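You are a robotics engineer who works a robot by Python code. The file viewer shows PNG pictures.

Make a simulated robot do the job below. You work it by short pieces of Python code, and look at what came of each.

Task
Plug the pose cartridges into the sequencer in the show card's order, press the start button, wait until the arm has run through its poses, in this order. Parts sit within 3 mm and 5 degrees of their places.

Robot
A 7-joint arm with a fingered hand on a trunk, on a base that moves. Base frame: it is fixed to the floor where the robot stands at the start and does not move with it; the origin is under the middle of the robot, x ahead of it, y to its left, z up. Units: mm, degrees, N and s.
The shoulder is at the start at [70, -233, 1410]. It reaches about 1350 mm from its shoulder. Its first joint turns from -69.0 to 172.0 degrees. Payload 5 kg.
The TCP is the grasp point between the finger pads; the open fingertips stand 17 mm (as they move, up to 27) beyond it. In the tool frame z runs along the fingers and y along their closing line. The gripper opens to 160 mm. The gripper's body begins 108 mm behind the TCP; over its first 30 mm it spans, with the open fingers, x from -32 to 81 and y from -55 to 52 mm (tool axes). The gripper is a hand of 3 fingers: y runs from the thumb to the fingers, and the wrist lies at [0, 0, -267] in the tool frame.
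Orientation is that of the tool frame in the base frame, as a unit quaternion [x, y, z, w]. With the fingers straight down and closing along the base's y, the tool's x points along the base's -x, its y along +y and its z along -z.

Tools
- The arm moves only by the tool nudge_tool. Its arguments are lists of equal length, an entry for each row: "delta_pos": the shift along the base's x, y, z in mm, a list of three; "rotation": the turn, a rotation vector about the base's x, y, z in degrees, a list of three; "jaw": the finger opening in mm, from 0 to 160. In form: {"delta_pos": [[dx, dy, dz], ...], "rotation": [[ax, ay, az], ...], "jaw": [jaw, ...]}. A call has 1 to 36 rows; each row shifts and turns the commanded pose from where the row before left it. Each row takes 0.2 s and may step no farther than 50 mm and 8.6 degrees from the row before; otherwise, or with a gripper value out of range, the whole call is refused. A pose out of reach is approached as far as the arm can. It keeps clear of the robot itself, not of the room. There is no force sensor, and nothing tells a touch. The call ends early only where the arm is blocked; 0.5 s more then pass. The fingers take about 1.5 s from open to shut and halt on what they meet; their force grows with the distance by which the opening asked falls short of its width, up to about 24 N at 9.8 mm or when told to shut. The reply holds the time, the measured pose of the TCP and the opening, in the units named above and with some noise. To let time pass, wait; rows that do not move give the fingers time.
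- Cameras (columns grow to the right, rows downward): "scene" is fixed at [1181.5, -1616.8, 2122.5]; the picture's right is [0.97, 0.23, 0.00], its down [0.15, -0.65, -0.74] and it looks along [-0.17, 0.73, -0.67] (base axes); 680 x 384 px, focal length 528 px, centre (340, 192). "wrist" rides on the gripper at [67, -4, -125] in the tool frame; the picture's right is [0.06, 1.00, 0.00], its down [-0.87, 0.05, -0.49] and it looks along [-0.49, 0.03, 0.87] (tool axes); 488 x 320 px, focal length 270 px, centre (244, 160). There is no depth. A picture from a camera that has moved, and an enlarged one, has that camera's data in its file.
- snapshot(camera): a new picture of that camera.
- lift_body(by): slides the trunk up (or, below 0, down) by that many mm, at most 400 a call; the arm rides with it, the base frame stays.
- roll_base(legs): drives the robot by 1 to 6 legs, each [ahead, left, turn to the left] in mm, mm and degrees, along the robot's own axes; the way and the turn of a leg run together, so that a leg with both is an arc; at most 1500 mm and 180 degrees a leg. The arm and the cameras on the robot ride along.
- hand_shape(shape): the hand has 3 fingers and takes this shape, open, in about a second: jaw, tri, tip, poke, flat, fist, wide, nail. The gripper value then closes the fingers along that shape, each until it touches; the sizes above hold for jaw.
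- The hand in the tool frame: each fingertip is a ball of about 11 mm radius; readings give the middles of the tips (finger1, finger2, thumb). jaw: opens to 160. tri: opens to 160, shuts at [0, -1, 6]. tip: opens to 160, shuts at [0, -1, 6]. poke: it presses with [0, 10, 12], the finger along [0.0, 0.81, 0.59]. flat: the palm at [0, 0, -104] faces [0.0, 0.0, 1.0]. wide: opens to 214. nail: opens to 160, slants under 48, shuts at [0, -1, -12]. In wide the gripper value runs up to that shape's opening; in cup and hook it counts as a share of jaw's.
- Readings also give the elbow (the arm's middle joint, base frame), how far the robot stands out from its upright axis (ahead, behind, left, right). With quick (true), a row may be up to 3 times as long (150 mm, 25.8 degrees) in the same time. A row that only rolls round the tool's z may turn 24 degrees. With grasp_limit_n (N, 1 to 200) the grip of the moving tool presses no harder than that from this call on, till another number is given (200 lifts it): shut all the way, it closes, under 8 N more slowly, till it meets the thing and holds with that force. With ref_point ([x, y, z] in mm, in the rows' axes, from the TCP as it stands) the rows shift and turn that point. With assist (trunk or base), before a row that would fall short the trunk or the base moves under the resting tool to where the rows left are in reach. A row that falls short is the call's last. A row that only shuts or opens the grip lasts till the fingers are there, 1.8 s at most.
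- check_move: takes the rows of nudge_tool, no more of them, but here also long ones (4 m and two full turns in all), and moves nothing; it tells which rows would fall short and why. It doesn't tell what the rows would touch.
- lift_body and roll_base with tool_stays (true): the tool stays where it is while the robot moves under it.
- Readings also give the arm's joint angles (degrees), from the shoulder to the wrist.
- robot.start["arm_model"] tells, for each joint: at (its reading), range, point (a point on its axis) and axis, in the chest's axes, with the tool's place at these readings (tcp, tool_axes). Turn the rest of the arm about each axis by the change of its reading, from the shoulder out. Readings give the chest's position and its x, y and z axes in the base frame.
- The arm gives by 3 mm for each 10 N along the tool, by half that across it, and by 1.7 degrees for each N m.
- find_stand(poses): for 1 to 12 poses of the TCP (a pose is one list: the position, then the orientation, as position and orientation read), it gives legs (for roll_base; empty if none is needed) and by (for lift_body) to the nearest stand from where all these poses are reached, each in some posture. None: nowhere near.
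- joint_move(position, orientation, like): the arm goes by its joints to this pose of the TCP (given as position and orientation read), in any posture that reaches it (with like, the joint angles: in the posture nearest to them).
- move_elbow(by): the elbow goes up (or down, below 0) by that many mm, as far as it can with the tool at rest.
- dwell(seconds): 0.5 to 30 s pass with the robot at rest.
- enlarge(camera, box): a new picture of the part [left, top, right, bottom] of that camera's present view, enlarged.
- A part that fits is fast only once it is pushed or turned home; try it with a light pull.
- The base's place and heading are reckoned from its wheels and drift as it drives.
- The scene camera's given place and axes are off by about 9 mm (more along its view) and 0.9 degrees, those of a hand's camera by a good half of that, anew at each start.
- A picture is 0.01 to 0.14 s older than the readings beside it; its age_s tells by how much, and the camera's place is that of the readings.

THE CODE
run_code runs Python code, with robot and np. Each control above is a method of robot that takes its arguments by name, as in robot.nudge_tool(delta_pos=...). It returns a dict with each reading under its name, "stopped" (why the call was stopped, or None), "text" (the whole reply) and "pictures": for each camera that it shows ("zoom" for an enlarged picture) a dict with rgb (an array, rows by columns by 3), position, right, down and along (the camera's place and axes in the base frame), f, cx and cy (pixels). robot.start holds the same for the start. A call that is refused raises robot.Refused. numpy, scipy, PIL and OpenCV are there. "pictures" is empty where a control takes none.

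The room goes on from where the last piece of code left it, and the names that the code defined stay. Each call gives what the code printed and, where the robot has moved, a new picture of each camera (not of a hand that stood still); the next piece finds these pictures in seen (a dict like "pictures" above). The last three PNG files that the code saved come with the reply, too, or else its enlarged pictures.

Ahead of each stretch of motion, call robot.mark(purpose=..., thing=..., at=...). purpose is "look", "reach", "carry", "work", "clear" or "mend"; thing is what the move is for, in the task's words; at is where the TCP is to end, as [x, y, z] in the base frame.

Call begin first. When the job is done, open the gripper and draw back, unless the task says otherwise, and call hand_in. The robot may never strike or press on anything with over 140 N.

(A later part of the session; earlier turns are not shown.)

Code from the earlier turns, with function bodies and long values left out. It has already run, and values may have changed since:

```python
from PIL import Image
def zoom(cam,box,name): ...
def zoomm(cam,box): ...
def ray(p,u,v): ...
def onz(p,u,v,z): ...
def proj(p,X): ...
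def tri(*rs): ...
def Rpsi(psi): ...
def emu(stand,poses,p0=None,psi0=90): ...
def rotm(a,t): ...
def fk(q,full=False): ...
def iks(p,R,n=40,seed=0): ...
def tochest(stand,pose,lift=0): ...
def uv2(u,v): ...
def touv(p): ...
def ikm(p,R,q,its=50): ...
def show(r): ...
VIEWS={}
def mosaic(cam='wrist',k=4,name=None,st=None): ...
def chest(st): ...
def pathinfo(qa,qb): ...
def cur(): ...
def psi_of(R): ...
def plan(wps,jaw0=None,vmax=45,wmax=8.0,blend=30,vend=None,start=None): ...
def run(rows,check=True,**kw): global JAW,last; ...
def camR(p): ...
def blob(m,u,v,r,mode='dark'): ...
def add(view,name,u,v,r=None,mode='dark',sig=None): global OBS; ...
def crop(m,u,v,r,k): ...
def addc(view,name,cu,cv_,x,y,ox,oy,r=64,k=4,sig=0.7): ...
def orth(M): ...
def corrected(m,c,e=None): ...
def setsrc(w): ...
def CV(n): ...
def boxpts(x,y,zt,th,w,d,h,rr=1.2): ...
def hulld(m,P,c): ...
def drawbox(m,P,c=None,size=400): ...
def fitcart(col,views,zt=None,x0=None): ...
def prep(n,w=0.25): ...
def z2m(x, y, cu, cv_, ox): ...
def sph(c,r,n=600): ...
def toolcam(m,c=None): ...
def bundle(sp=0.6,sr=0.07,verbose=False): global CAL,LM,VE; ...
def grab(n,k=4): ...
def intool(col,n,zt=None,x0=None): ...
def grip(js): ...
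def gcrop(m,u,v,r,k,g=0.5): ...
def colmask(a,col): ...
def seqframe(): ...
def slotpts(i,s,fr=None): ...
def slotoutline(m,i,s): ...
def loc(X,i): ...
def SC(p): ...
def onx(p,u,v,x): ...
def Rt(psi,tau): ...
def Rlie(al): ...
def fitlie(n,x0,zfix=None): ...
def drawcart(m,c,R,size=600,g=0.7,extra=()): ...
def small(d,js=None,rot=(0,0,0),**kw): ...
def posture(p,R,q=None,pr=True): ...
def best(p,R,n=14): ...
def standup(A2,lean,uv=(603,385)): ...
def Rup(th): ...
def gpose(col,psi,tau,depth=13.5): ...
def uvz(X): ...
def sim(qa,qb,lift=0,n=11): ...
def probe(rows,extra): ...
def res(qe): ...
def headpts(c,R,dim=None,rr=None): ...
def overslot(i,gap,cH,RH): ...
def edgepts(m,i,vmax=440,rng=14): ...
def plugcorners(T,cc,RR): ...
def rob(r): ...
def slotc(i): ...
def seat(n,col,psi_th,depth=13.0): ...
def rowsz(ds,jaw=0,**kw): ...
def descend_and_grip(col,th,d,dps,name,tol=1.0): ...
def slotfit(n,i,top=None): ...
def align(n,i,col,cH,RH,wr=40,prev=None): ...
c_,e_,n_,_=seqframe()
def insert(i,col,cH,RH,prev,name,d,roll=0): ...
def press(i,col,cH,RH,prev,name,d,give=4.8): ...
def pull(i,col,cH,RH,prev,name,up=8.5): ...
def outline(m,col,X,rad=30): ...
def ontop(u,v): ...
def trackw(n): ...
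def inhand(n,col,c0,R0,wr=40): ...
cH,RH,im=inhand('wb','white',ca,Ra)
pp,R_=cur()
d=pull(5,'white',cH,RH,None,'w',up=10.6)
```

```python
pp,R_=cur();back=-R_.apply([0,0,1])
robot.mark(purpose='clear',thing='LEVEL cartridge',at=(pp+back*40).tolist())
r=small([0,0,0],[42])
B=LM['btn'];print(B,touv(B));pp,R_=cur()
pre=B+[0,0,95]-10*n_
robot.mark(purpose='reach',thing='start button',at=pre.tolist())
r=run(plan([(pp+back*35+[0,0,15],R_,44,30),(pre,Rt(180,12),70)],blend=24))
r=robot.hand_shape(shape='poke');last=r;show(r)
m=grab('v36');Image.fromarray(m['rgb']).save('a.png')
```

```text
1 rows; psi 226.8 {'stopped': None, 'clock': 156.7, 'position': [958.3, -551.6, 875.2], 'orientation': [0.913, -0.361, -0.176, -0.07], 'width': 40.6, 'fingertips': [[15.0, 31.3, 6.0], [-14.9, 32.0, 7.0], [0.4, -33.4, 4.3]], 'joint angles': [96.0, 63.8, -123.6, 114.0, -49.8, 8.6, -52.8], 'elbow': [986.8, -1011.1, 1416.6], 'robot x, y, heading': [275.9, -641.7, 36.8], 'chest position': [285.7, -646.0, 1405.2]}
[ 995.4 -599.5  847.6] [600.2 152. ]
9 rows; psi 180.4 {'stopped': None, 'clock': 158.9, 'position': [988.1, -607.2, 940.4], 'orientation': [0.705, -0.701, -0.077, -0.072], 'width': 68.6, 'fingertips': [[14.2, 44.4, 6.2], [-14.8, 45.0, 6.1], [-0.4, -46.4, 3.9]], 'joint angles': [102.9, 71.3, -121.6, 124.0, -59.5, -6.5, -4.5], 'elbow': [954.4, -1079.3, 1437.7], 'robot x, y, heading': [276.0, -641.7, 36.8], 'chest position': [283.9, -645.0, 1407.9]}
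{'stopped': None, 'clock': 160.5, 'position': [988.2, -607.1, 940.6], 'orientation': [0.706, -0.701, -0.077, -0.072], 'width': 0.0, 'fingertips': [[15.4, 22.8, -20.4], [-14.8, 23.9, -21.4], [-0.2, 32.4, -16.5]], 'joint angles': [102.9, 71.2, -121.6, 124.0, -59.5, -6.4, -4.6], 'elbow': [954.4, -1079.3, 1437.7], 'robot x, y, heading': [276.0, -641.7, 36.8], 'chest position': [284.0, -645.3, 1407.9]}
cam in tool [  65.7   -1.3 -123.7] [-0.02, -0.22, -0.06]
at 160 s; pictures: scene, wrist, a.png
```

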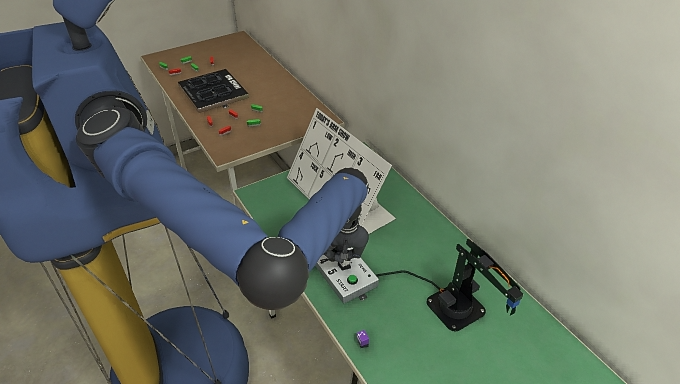

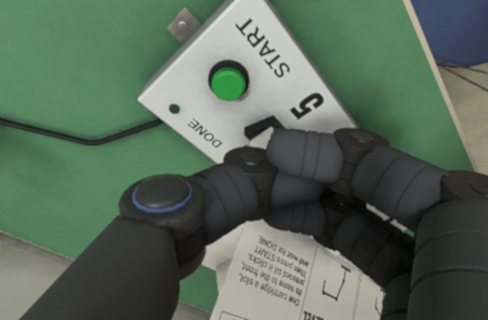

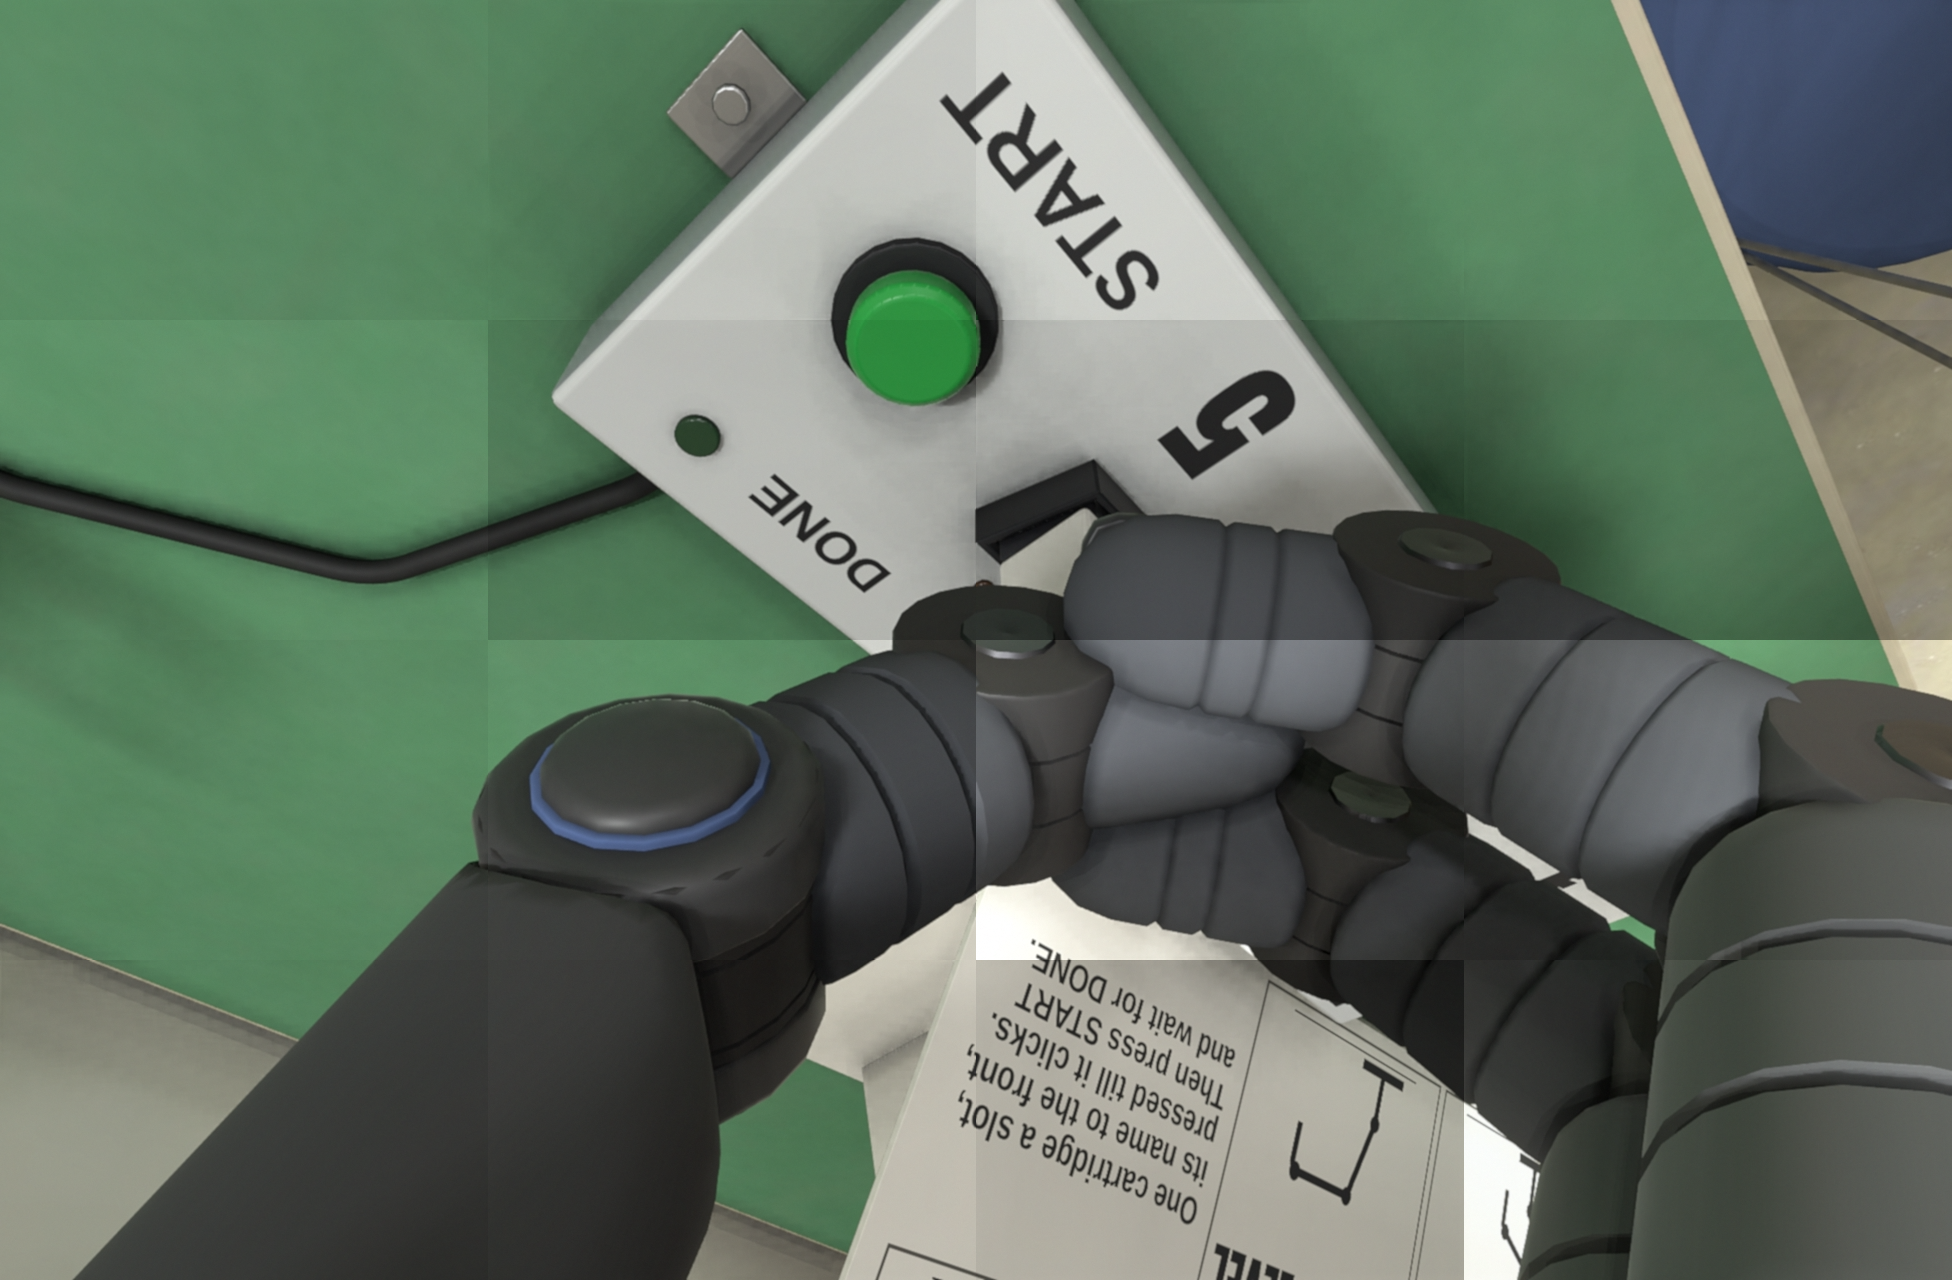

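```python
print(last['text'])
r=small([0,0,0],[160],grasp_limit_n=200);print(r['shape'])
m=grab('v37');Image.fromarray(m['rgb']).save('a.png')
```

```text
clock: 160.5
position: [988.2, -607.1, 940.6]
orientation: [0.706, -0.701, -0.077, -0.072]
width: 0.0
shape: poke
fingertips: [[15.4, 22.8, -20.4], [-14.8, 23.9, -21.4], [-0.2, 32.4, -16.5]]
joint angles: [102.9, 71.2, -121.6, 124.0, -59.5, -6.4, -4.6]
elbow: [954.4, -1079.3, 1437.7]
trunk travel left (down, up): [-796.0, 144.0]
robot x, y, heading: [276.0, -641.7, 36.8]
stands out: [637.0, 280.0, 280.0, 856.0]
chest position: [284.0, -645.3, 1407.9]
chest axes: [[0.8011, 0.5986, -0.0031], [-0.5985, 0.8011, 0.0055], [0.0058, -0.0026, 1.0]]
1 rows; psi 180.4 {'stopped': None, 'clock': 161.2, 'position': [988.2, -607.1, 940.5], 'orientation': [0.705, -0.701, -0.077, -0.073], 'width': 0.0, 'fingertips': [[15.6, 23.7, -23.0], [-14.9, 23.9, -22.9], [0.7, 31.5, -19.1]], 'joint angles': [102.9, 71.2, -121.6, 124.0, -59.5, -6.5, -4.6], 'elbow': [954.4, -1079.3, 1437.7], 'robot x, y, heading': [276.0, -641.7, 36.8], 'chest position': [284.0, -645.3, 1407.9]}
poke
cam in tool [  65.5   -1.6 -123.8] [0.07, -0.1, -0.07]
at 161 s; pictures: scene, wrist, a.png
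```

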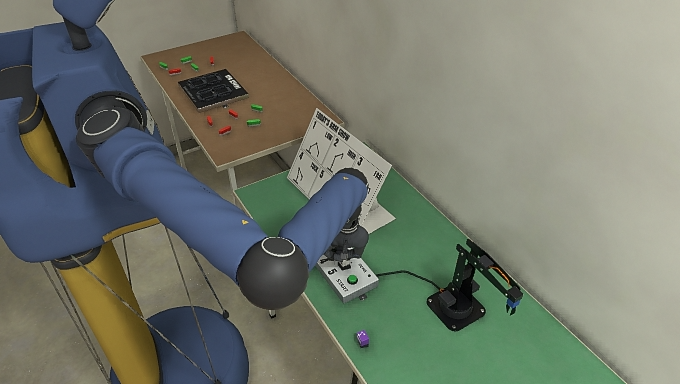

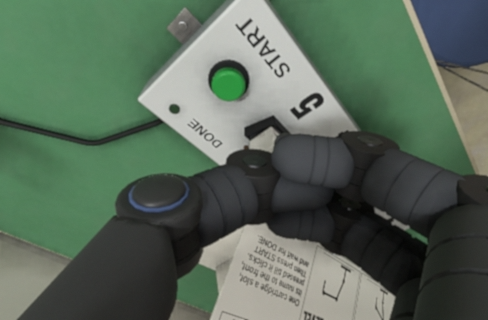

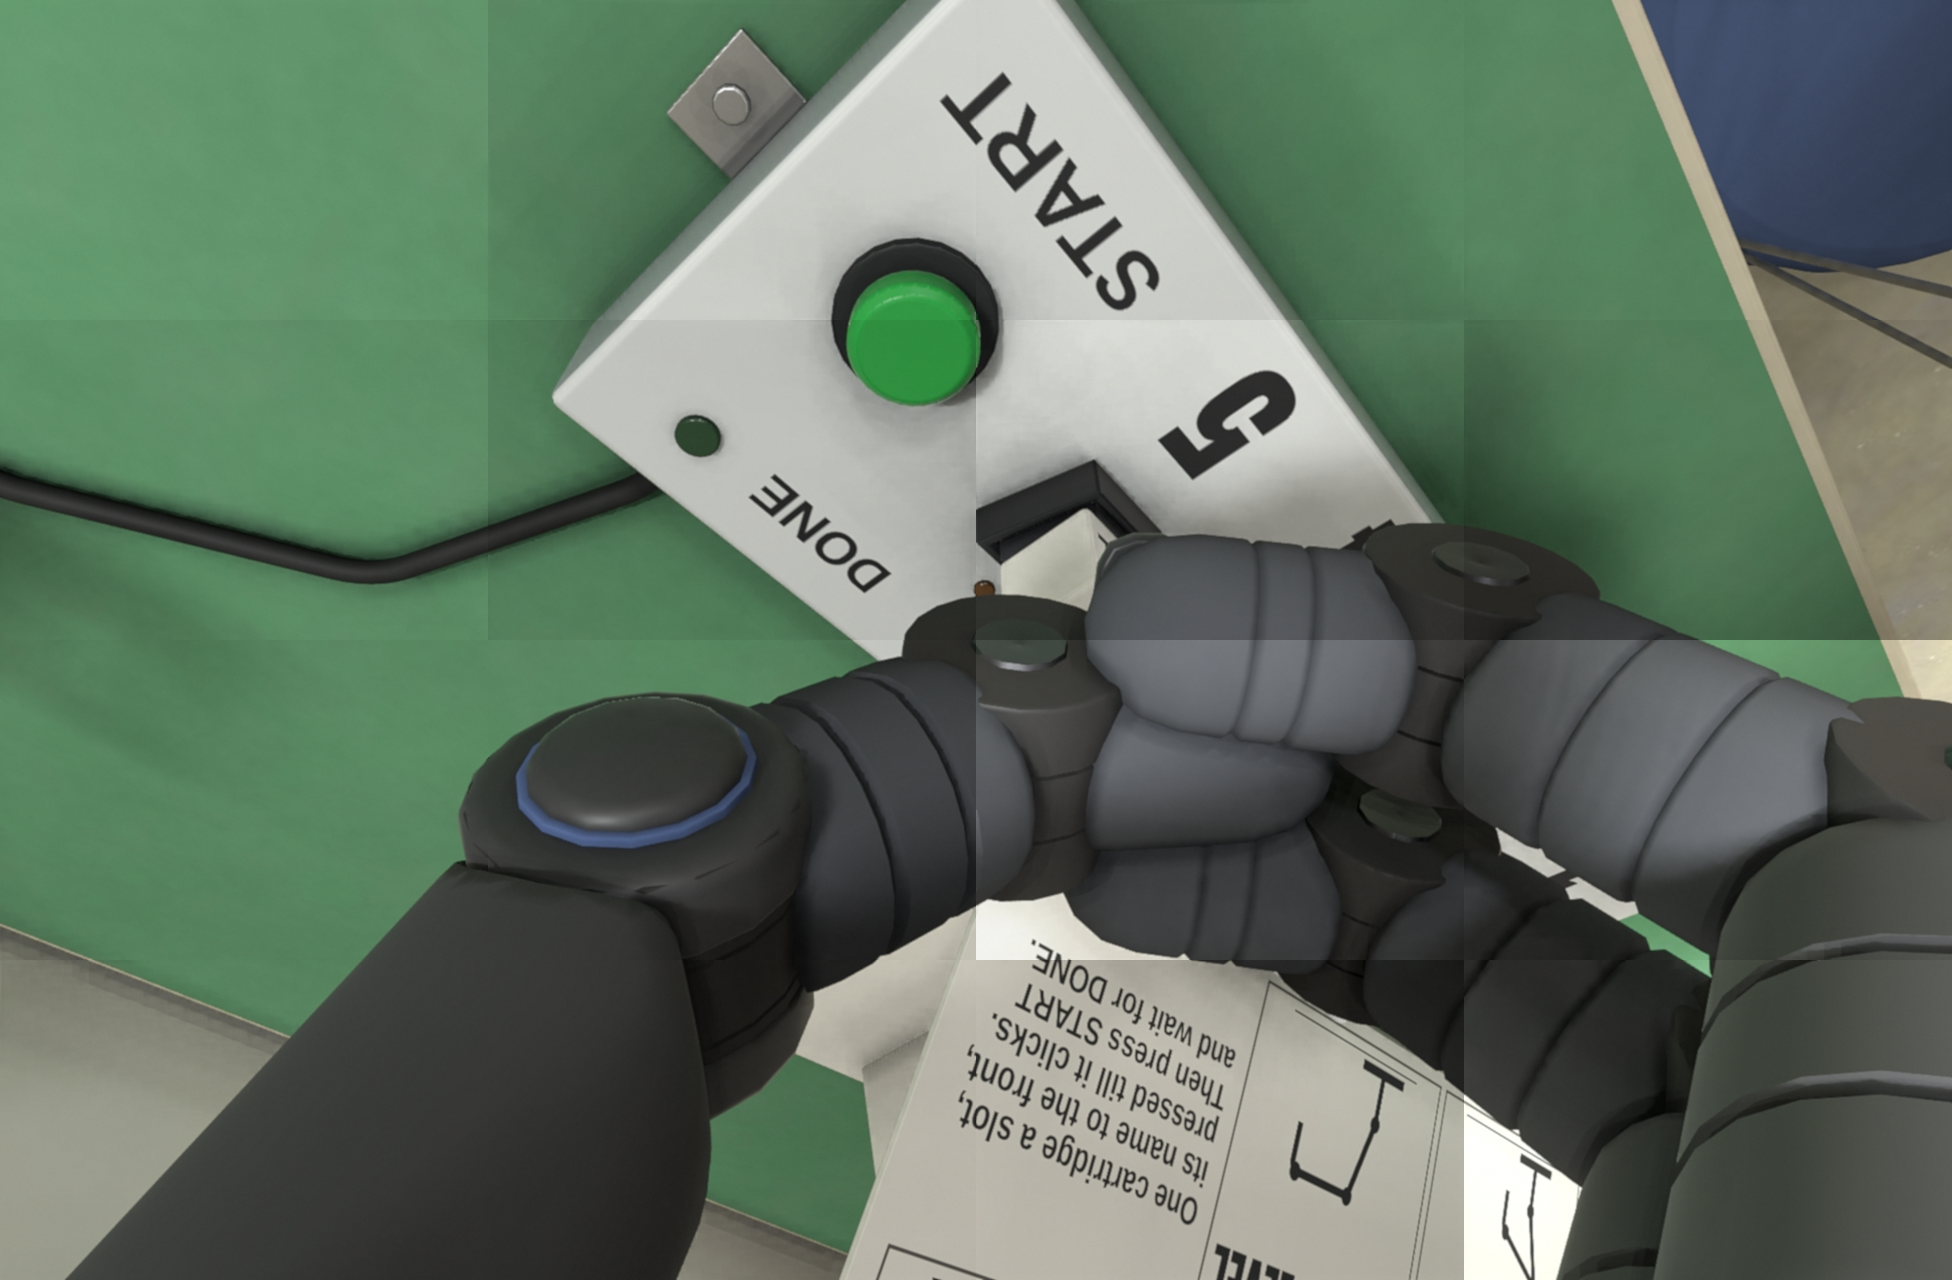

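```python
robot.mark(purpose='mend',thing='hand shape, before the start button',at=last['position'])
r=robot.hand_shape(shape='tri');last=r;show(r);JAW=160
m=grab('v38');Image.fromarray(m['rgb']).save('a.png')
z=zoomm('wrist',[235,110,355,230]);Image.fromarray(z['rgb']).rotate(180).resize((1220,800),Image.BICUBIC).save('b.png')
```

```text
{'stopped': None, 'clock': 162.1, 'position': [988.2, -607.1, 940.5], 'orientation': [0.705, -0.701, -0.077, -0.073], 'width': 158.9, 'fingertips': [[14.5, 87.5, 7.6], [-14.7, 86.9, 8.6], [-0.2, -86.5, 6.8]], 'joint angles': [102.9, 71.2, -121.6, 124.0, -59.5, -6.5, -4.6], 'elbow': [954.4, -1079.3, 1437.7], 'robot x, y, heading': [276.0, -641.7, 36.8], 'chest position': [284.1, -645.3, 1407.9]}
cam in tool [  65.5   -1.6 -123.8] [0.07, -0.11, -0.08]
at 162 s; pictures: scene, wrist, a.png, b.png
```

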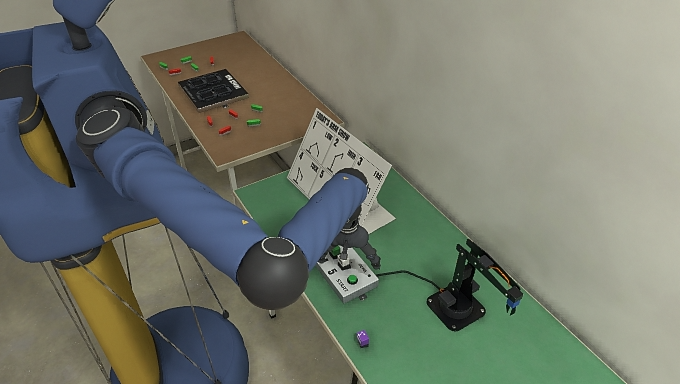

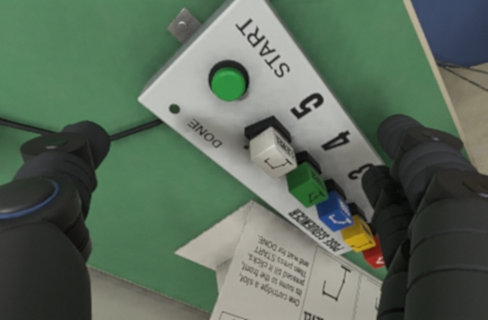

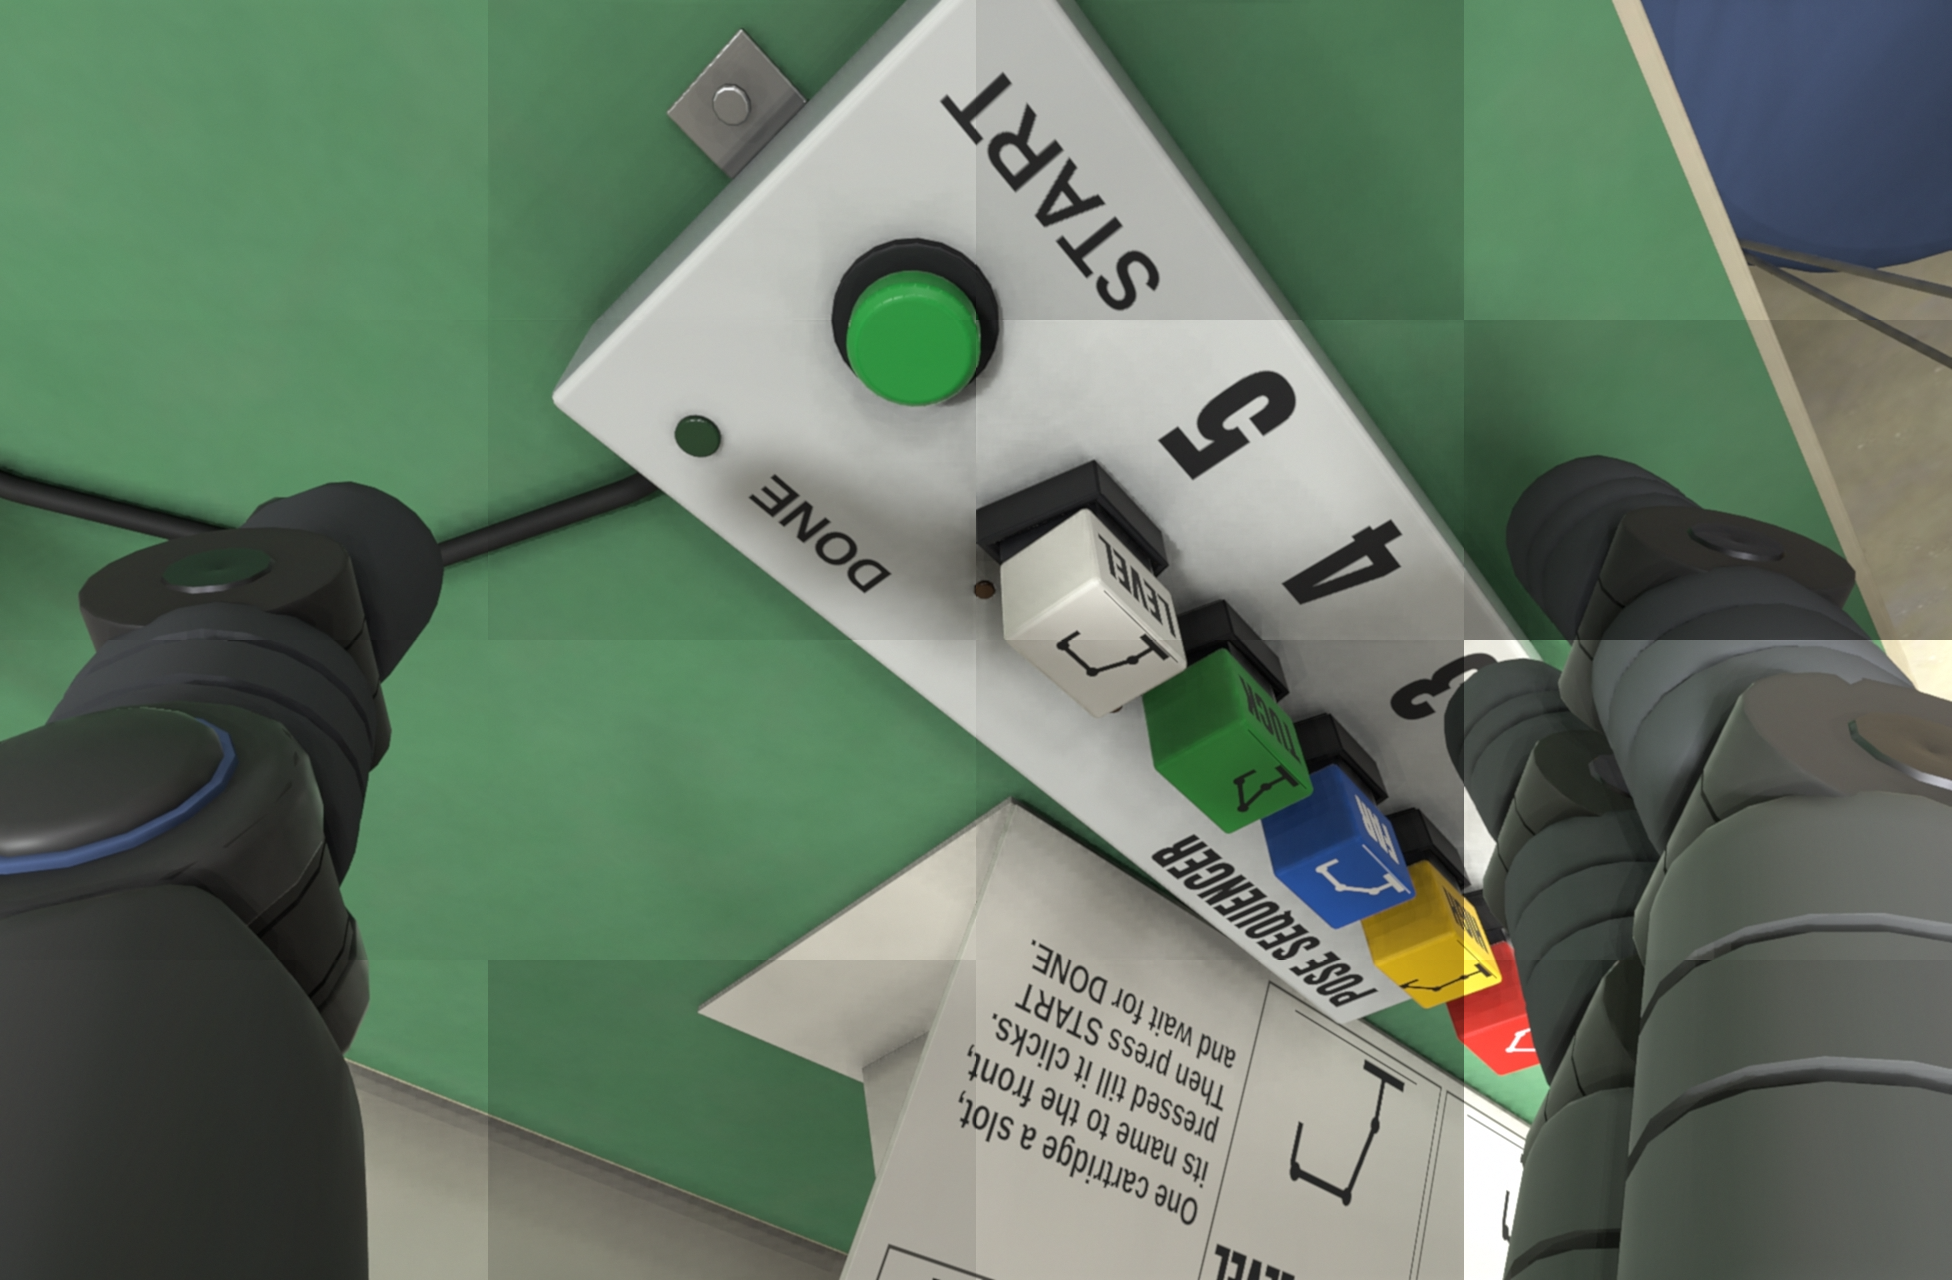

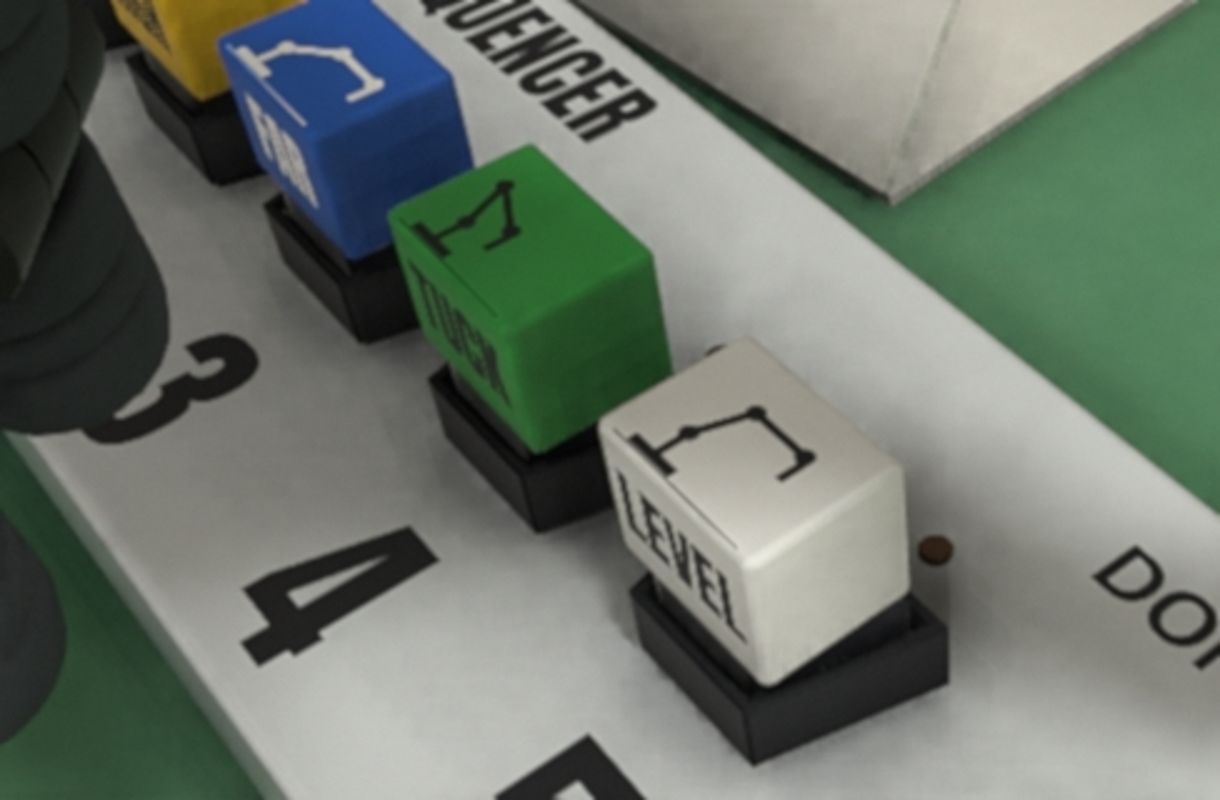

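```python
print({k:v for k,v in last.items() if k not in ('pictures',)})
print(LM)
r=robot.snapshot(camera='wrist')
from PIL import Image
Image.fromarray(r['pictures']['wrist']['rgb']).resize((976,640),Image.LANCZOS).save('w.png')
r=robot.snapshot(camera='scene')
Image.fromarray(r['pictures']['scene']['rgb']).resize((1360,768),Image.LANCZOS).save('s.png')
```

```text
{'stopped': None, 'text': 'clock: 162.1\nposition: [988.2, -607.1, 940.5]\norientation: [0.705, -0.701, -0.077, -0.073]\nwidth: 158.9\nshape: tri\nfingertips: [[14.5, 87.5, 7.6], [-14.7, 86.9, 8.6], [-0.2, -86.5, 6.8]]\njoint angles: [102.9, 71.2, -121.6, 124.0, -59.5, -6.5, -4.6]\nelbow: [954.4, -1079.3, 1437.7]\ntrunk travel left (down, up): [-796.0, 144.0]\nrobot x, y, heading: [276.0, -641.7, 36.8]\nstands out: [682.0, 280.0, 280.0, 856.0]\nchest position: [284.1, -645.3, 1407.9]\nchest axes: [[0.8011, 0.5986, -0.0031], [-0.5985, 0.8011, 0.0055], [0.0058, -0.0026, 1.0]]', 'clock': 162.1, 'position': [988.2, -607.1, 940.5], 'orientation': [0.705, -0.701, -0.077, -0.073], 'width': 158.9, 'shape': 'tri', 'fingertips': [[14.5, 87.5, 7.6], [-14.7, 86.9, 8.6], [-0.2, -86.5, 6.8]], 'joint angles': [102.9, 71.2, -121.6, 124.0, -59.5, -6.5, -4.6], 'elbow': [954.4, -1079.3, 1437.7], 'trunk travel left (down, up)': [-796.0, 144.0], 'robot x, y, heading': [276.0, -641.7, 36.8], 'stands out': [682.0, 280.0, 280.0, 856.0], 'chest position': [284.1, -645.3, 1407.9], 'chest axes': [[0.8011, 0.5986, -0.0031], [-0.5985, 0.8011, 0.0055], [0.0058, -0.0026, 1.0]]}
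{'L1': array([ 825.9, -380.8,  835.3]), 'L2': array([ 863.5, -418.2,  835.4]), 'L3': array([ 901. , -455.5,  835.2]), 'L4': array([ 938.6, -492.9,  835.2]), 'L5': array([ 976.3, -530.3,  835.2]), 'b1': array([1230.6, -321.8,  841.8]), 'b2': array([1239.1, -325.4,  841.6]), 'b3': array([1243.3, -334.6,  841.5]), 'boxBR': array([1071.5, -577.4,  840.9]), 'boxFL': array([ 736.4, -420.3,  833.6]), 'btn': array([ 995.4, -599.5,  847.6]), 'cardBR': array([ 956.7, -411.7,  802.4]), 'cardTR': array([1052.7, -294. , 1062.2]), 'done': array([1042.2, -569. ,  835.4]), 'farA': array([ 987.9, -317.8,  969.7]), 'farB': array([ 959.7, -293.5,  967.6]), 'fr3': array([ 991.4, -352.9,  922.8]), 'fr4': array([1031. , -304.7, 1031.3]), 'g1': array([1250. , -434.3,  842. ]), 'g2': array([1244.8, -441.1,  842. ]), 'g3': array([1243.9, -431.1,  842.1]), 'r1': array([941.5,  -3.8, 841.3]), 'r2': array([942. ,   5. , 841.6]), 'r3': array([951.8,   5.2, 841.2]), 'sA': array([1315.5, -673.6,  807.6]), 'sB': array([1237.4, -595.9,  807.5]), 'sC': array([1315.2, -517.6,  807.5]), 'standR': array([1078.5, -264.9,  803.1]), 'tab': array([1036. , -628.6,  803.8]), 'w1': array([ 666.5, -312.5,  841.1]), 'w2': array([ 663.9, -304.7,  841.7]), 'w3': array([ 671.8, -298.1,  841.5]), 'y1': array([1026. , -133.9,  841.4]), 'y2': array([1018.5, -138.4,  841.6]), 'y3': array([1009.8, -134.6,  841.5])}
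at 162 s; pictures: w.png, s.png
```

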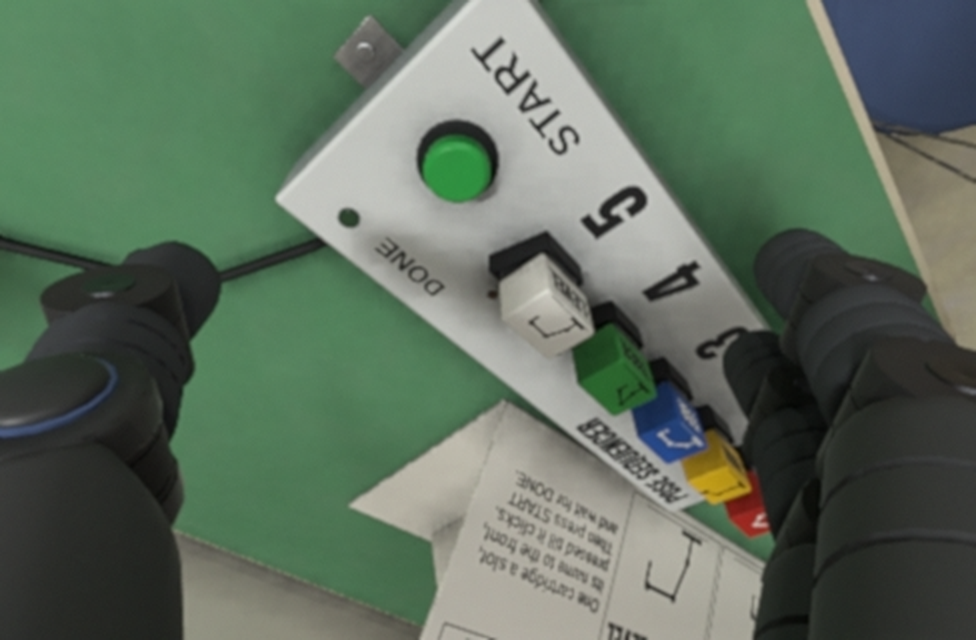

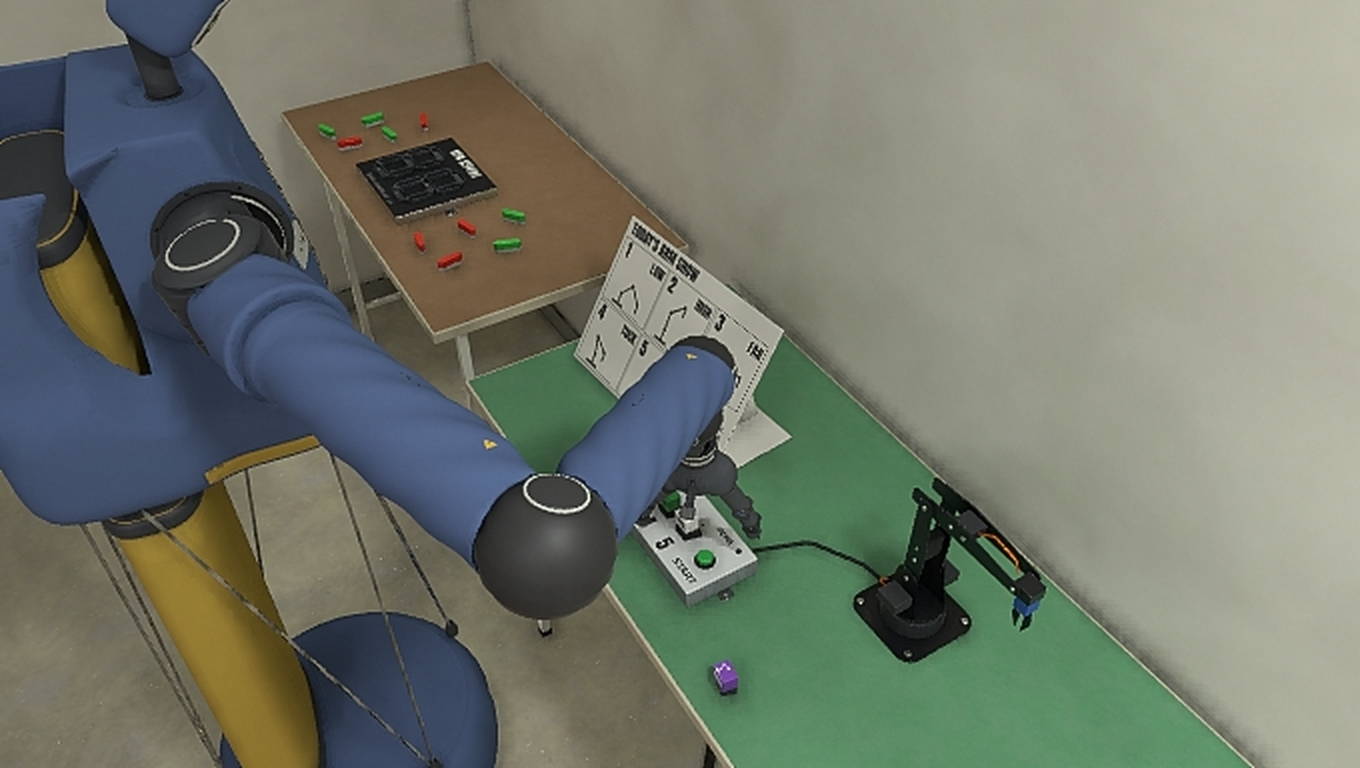

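```python
m=grab('pre_btn')
c=CV('pre_btn')
print(proj(c,LM['btn']),proj(c,LM['done']), c['f'],c['cx'],c['cy'])
img=VIEWS['pre_btn']['rgb'] if isinstance(VIEWS['pre_btn'],dict) and 'rgb' in VIEWS['pre_btn'] else None
print(type(VIEWS['pre_btn']), None if img is None else img.shape)
q=proj(c,LM['btn'])
im=Image.fromarray(img).crop((int(q[0])-200,int(q[1])-200,int(q[0])+200,int(q[1])+200)).resize((800,800),Image.LANCZOS)
from PIL import ImageDraw
d=ImageDraw.Draw(im);d.ellipse((396,396,404,404),outline='red');im.save('b.png')
for psi in (180,200,225):
    R=Rt(psi,12);print(psi,R.as_matrix().round(2).T)
U3=np.array([0.697,-0.717,0]);V3=np.array([0.717,0.697,0])
for psi in (180,200,225):
    R=Rt(psi,12)
    T=np.array([[14.5,5.3,5.5],[-15.2,5.1,5.1],[-0.5,-4.3,2.3]])
    W=R.apply(T);print(psi,np.c_[W@U3,W@V3,W[:,2]].round(1))
```

```text
cam in tool [  65.5   -1.6 -123.8] [0.07, -0.11, -0.08]
[909.4 348.9] [694.1 437.9] 1080.0316516578084 976.0 640.0
<class 'dict'> (1280, 1952, 3)
180 [[-0.  -1.  -0.2]
 [-1.   0.   0. ]
 [ 0.   0.2 -1. ]]
200 [[ 0.3 -0.9 -0.2]
 [-0.9 -0.3  0. ]
 [-0.1  0.2 -1. ]]
225 [[ 0.7 -0.7 -0.2]
 [-0.7 -0.7  0. ]
 [-0.1  0.1 -1. ]]
180 [[  5.7 -12.9  -8.4]
 [-15.    7.4  -1.8]
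 [  2.3   3.8  -2.1]]
200 [[  9.7 -10.2  -8.4]
 [-16.6   1.9  -1.8]
 [  0.9   4.3  -2.1]]
225 [[ 13.1  -5.1  -8.4]
 [-15.9  -5.3  -1.8]
 [ -1.    4.3  -2.1]]
at 162 s; pictures: b.png
```

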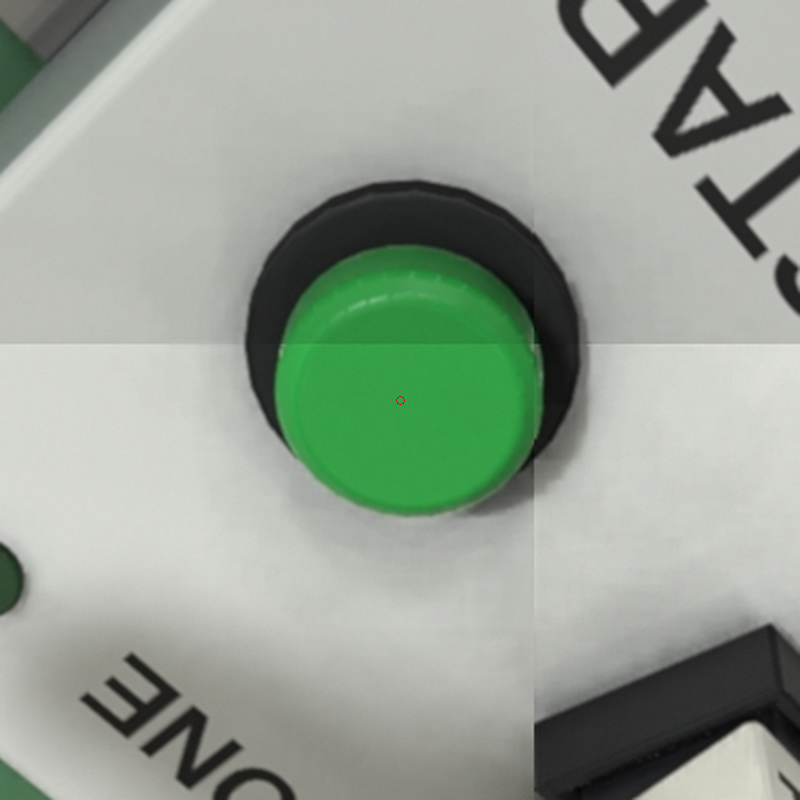

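```python
btn=onz(c,914,349.5,847.6);print(btn,LM['btn'])
btn=(btn+LM['btn'])/2
Rb=Rt(225,12)
f1=Rb.apply([14.5,5.3,5.5])
tip=btn+4*U3
Pc=tip-f1; Pc[2]=847.6+11-f1[2]   # TCP at first touch
print('touch TCP',Pc)
hov=Pc+[0,0,9]
rows=plan([(np.r_[hov[:2]+2*U3[:2],922],Rb,0,4),(hov,Rb,0,22)],wmax=7)
print(len(rows['jaw']));print(np.c_[np.cumsum(rows['delta_pos'],0)+cur()[0],rows['jaw']].round(1))
print(probe(rows,[([0,0,-20],[0,0,0])]))
```

```text
[ 994.5 -599.4  847.6] [ 995.4 -599.5  847.6]
touch TCP [ 992.3 -589.4  867. ]
10
[[ 988.5 -606.2  939.5  151.2]
 [ 989.3 -603.8  936.8  128.1]
 [ 990.1 -601.3  933.9  103.1]
 [ 991.  -598.8  931.    78.1]
 [ 991.8 -596.2  928.1   53.1]
 [ 992.7 -593.7  925.3   28.1]
 [ 993.4 -591.3  919.9    6.4]
 [ 993.1 -590.2  902.8    0. ]
 [ 992.5 -589.6  882.9    0. ]
 [ 992.3 -589.4  876.     0. ]]
every row is in reach fingertips at the last pose, as now bent (base frame): [[940.0, -659.0, 846.0], [919.0, -638.0, 852.0], [105
at 162 s; pictures: scene, wrist
```

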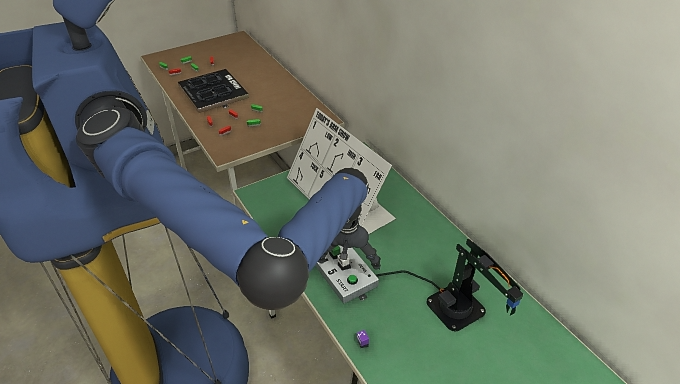

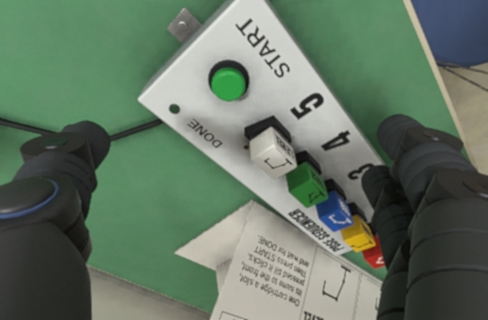

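```python
robot.mark(purpose='reach',thing='start button',at=hov.round(1).tolist())
r=run(rows)
p,R=cur()
T=np.array(last['fingertips']);W=p+R.apply(T)
print(np.c_[(W-btn)@U3,(W-btn)@V3,W[:,2]].round(1))
zoom('scene',[310,235,390,305],'sz.png')
zoom('wrist',[144,80,344,280],'wz.png')
```

```text
10 rows; psi 224.7 {'stopped': None, 'clock': 164.7, 'position': [993.4, -588.8, 876.4], 'orientation': [0.918, -0.383, -0.096, -0.04], 'width': 53.6, 'fingertips': [[14.5, 31.4, 6.3], [-15.0, 31.5, 5.6], [-0.1, -47.3, 5.2]], 'joint angles': [98.6, 63.8, -124.8, 114.6, -56.1, 1.5, -50.5], 'elbow': [987.6, -1015.4, 1426.3], 'robot x, y, heading': [276.0, -641.7, 36.8], 'chest position': [284.9, -646.4, 1406.1]}
[[  4.4 -25.  867.2]
 [-24.3 -25.3 874. ]
 [-10.3  53.6 871.3]]
sz.png (384, 680, 3) {'position': array([ 1181.5, -1616.9,  2122.5]), 'right': array([1. , 0.2, 0. ]), 'down': array([ 0.2, -0.7, -0.7]), 'along': array([-0.2,  0.7, -0.7]), 'f': 2893.8, 'cx': 285.1, 'cy': -235.9, 'age_s': 0.11}
wz.png (320, 488, 3) {'position': array([1059.3, -650.5,  984. ]), 'right': array([-0.7, -0.7, -0. ]), 'down': array([-0.6,  0.5,  0.7]), 'along': array([-0.5,  0.4, -0.8]), 'f': 431.9, 'cx': 244.0, 'cy': 128.0, 'age_s': 0.12}
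at 165 s; pictures: scene, wrist, sz.png, wz.png
```

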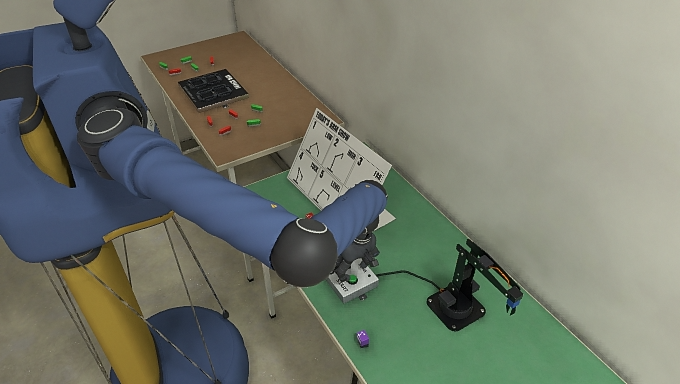

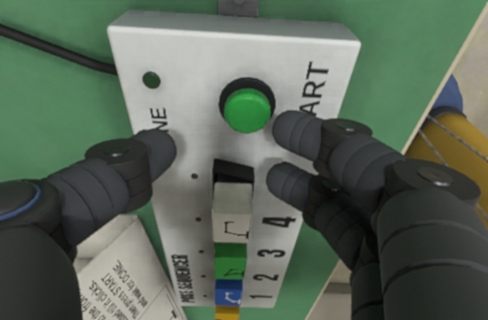

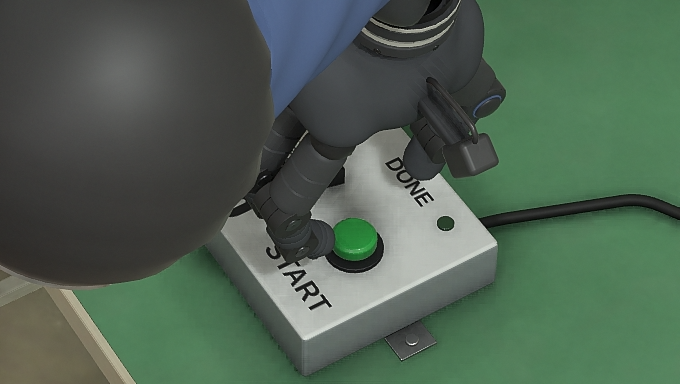

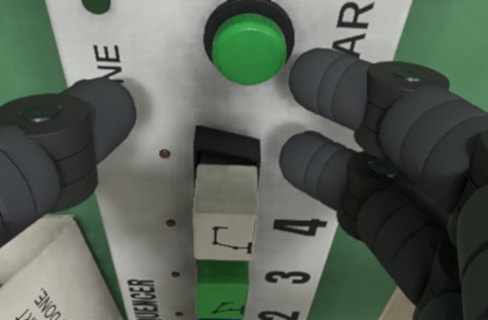

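```python
r=robot.snapshot(camera='wrist');print(r['text'][:600])
Image.fromarray(r['pictures']['wrist']['rgb']).resize((976,640),Image.LANCZOS).save('w.png')
print(last['text'])
```

```text
taken
clock: 164.7
position: [993.4, -588.8, 876.4]
orientation: [0.918, -0.383, -0.096, -0.04]
width: 53.6
shape: tri
fingertips: [[14.5, 31.4, 6.3], [-15.0, 31.5, 5.6], [-0.1, -47.3, 5.2]]
joint angles: [98.6, 63.8, -124.8, 114.6, -56.1, 1.5, -50.5]
elbow: [987.6, -1015.4, 1426.3]
joints allow a turn about the tool's z of: [220.0, -120.0]
trunk travel left (down, up): [-796.0, 144.0]
robot x, y, heading: [276.0, -641.7, 36.8]
stands out: [697.0, 280.0, 280.0, 828.0]
chest position: [284.9, -646.4, 1406.1]
chest axes: [[0.8011, 0.5986, -0.0035], [-0.5985, 0.8011, 0.0054], [0.006, -0.0022, 1.0]]
at 166 s; pictures: w.png
```

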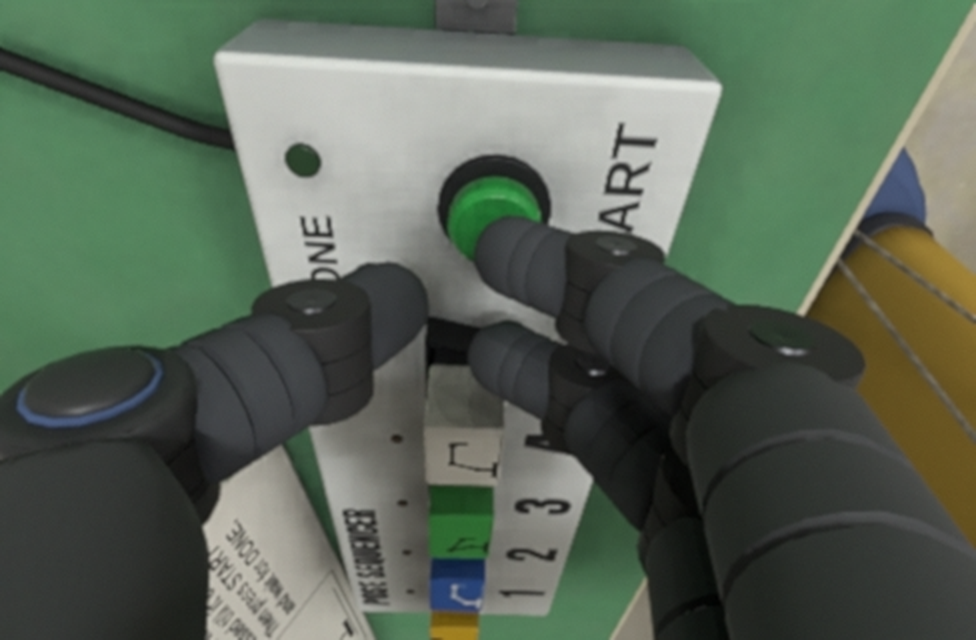

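```python
c0=robot.check_move(delta_pos=[[0,0,0]],rotation=[[0,0,0]],jaw=[0]);print(c0['text'])
r=robot.snapshot(camera='wrist')
Image.fromarray(r['pictures']['wrist']['rgb']).resize((976,640),Image.LANCZOS).save('w.png')
zoom('scene',[310,235,390,305],'sz.png');print(btn)
```

```text
every row is in reach
fingertips at the last pose, as now bent (base frame): [[996.0, -604.0, 867.0], [975.0, -583.0, 873.0], [1007.0, -573.0, 872.0]]
sz.png (384, 680, 3) {'position': array([ 1181.5, -1616.9,  2122.5]), 'right': array([1. , 0.2, 0. ]), 'down': array([ 0.2, -0.7, -0.7]), 'along': array([-0.2,  0.7, -0.7]), 'f': 2893.8, 'cx': 285.1, 'cy': -235.9, 'age_s': 0.134}
[ 994.9 -599.5  847.6]
at 166 s; pictures: scene, wrist, w.png, sz.png
```

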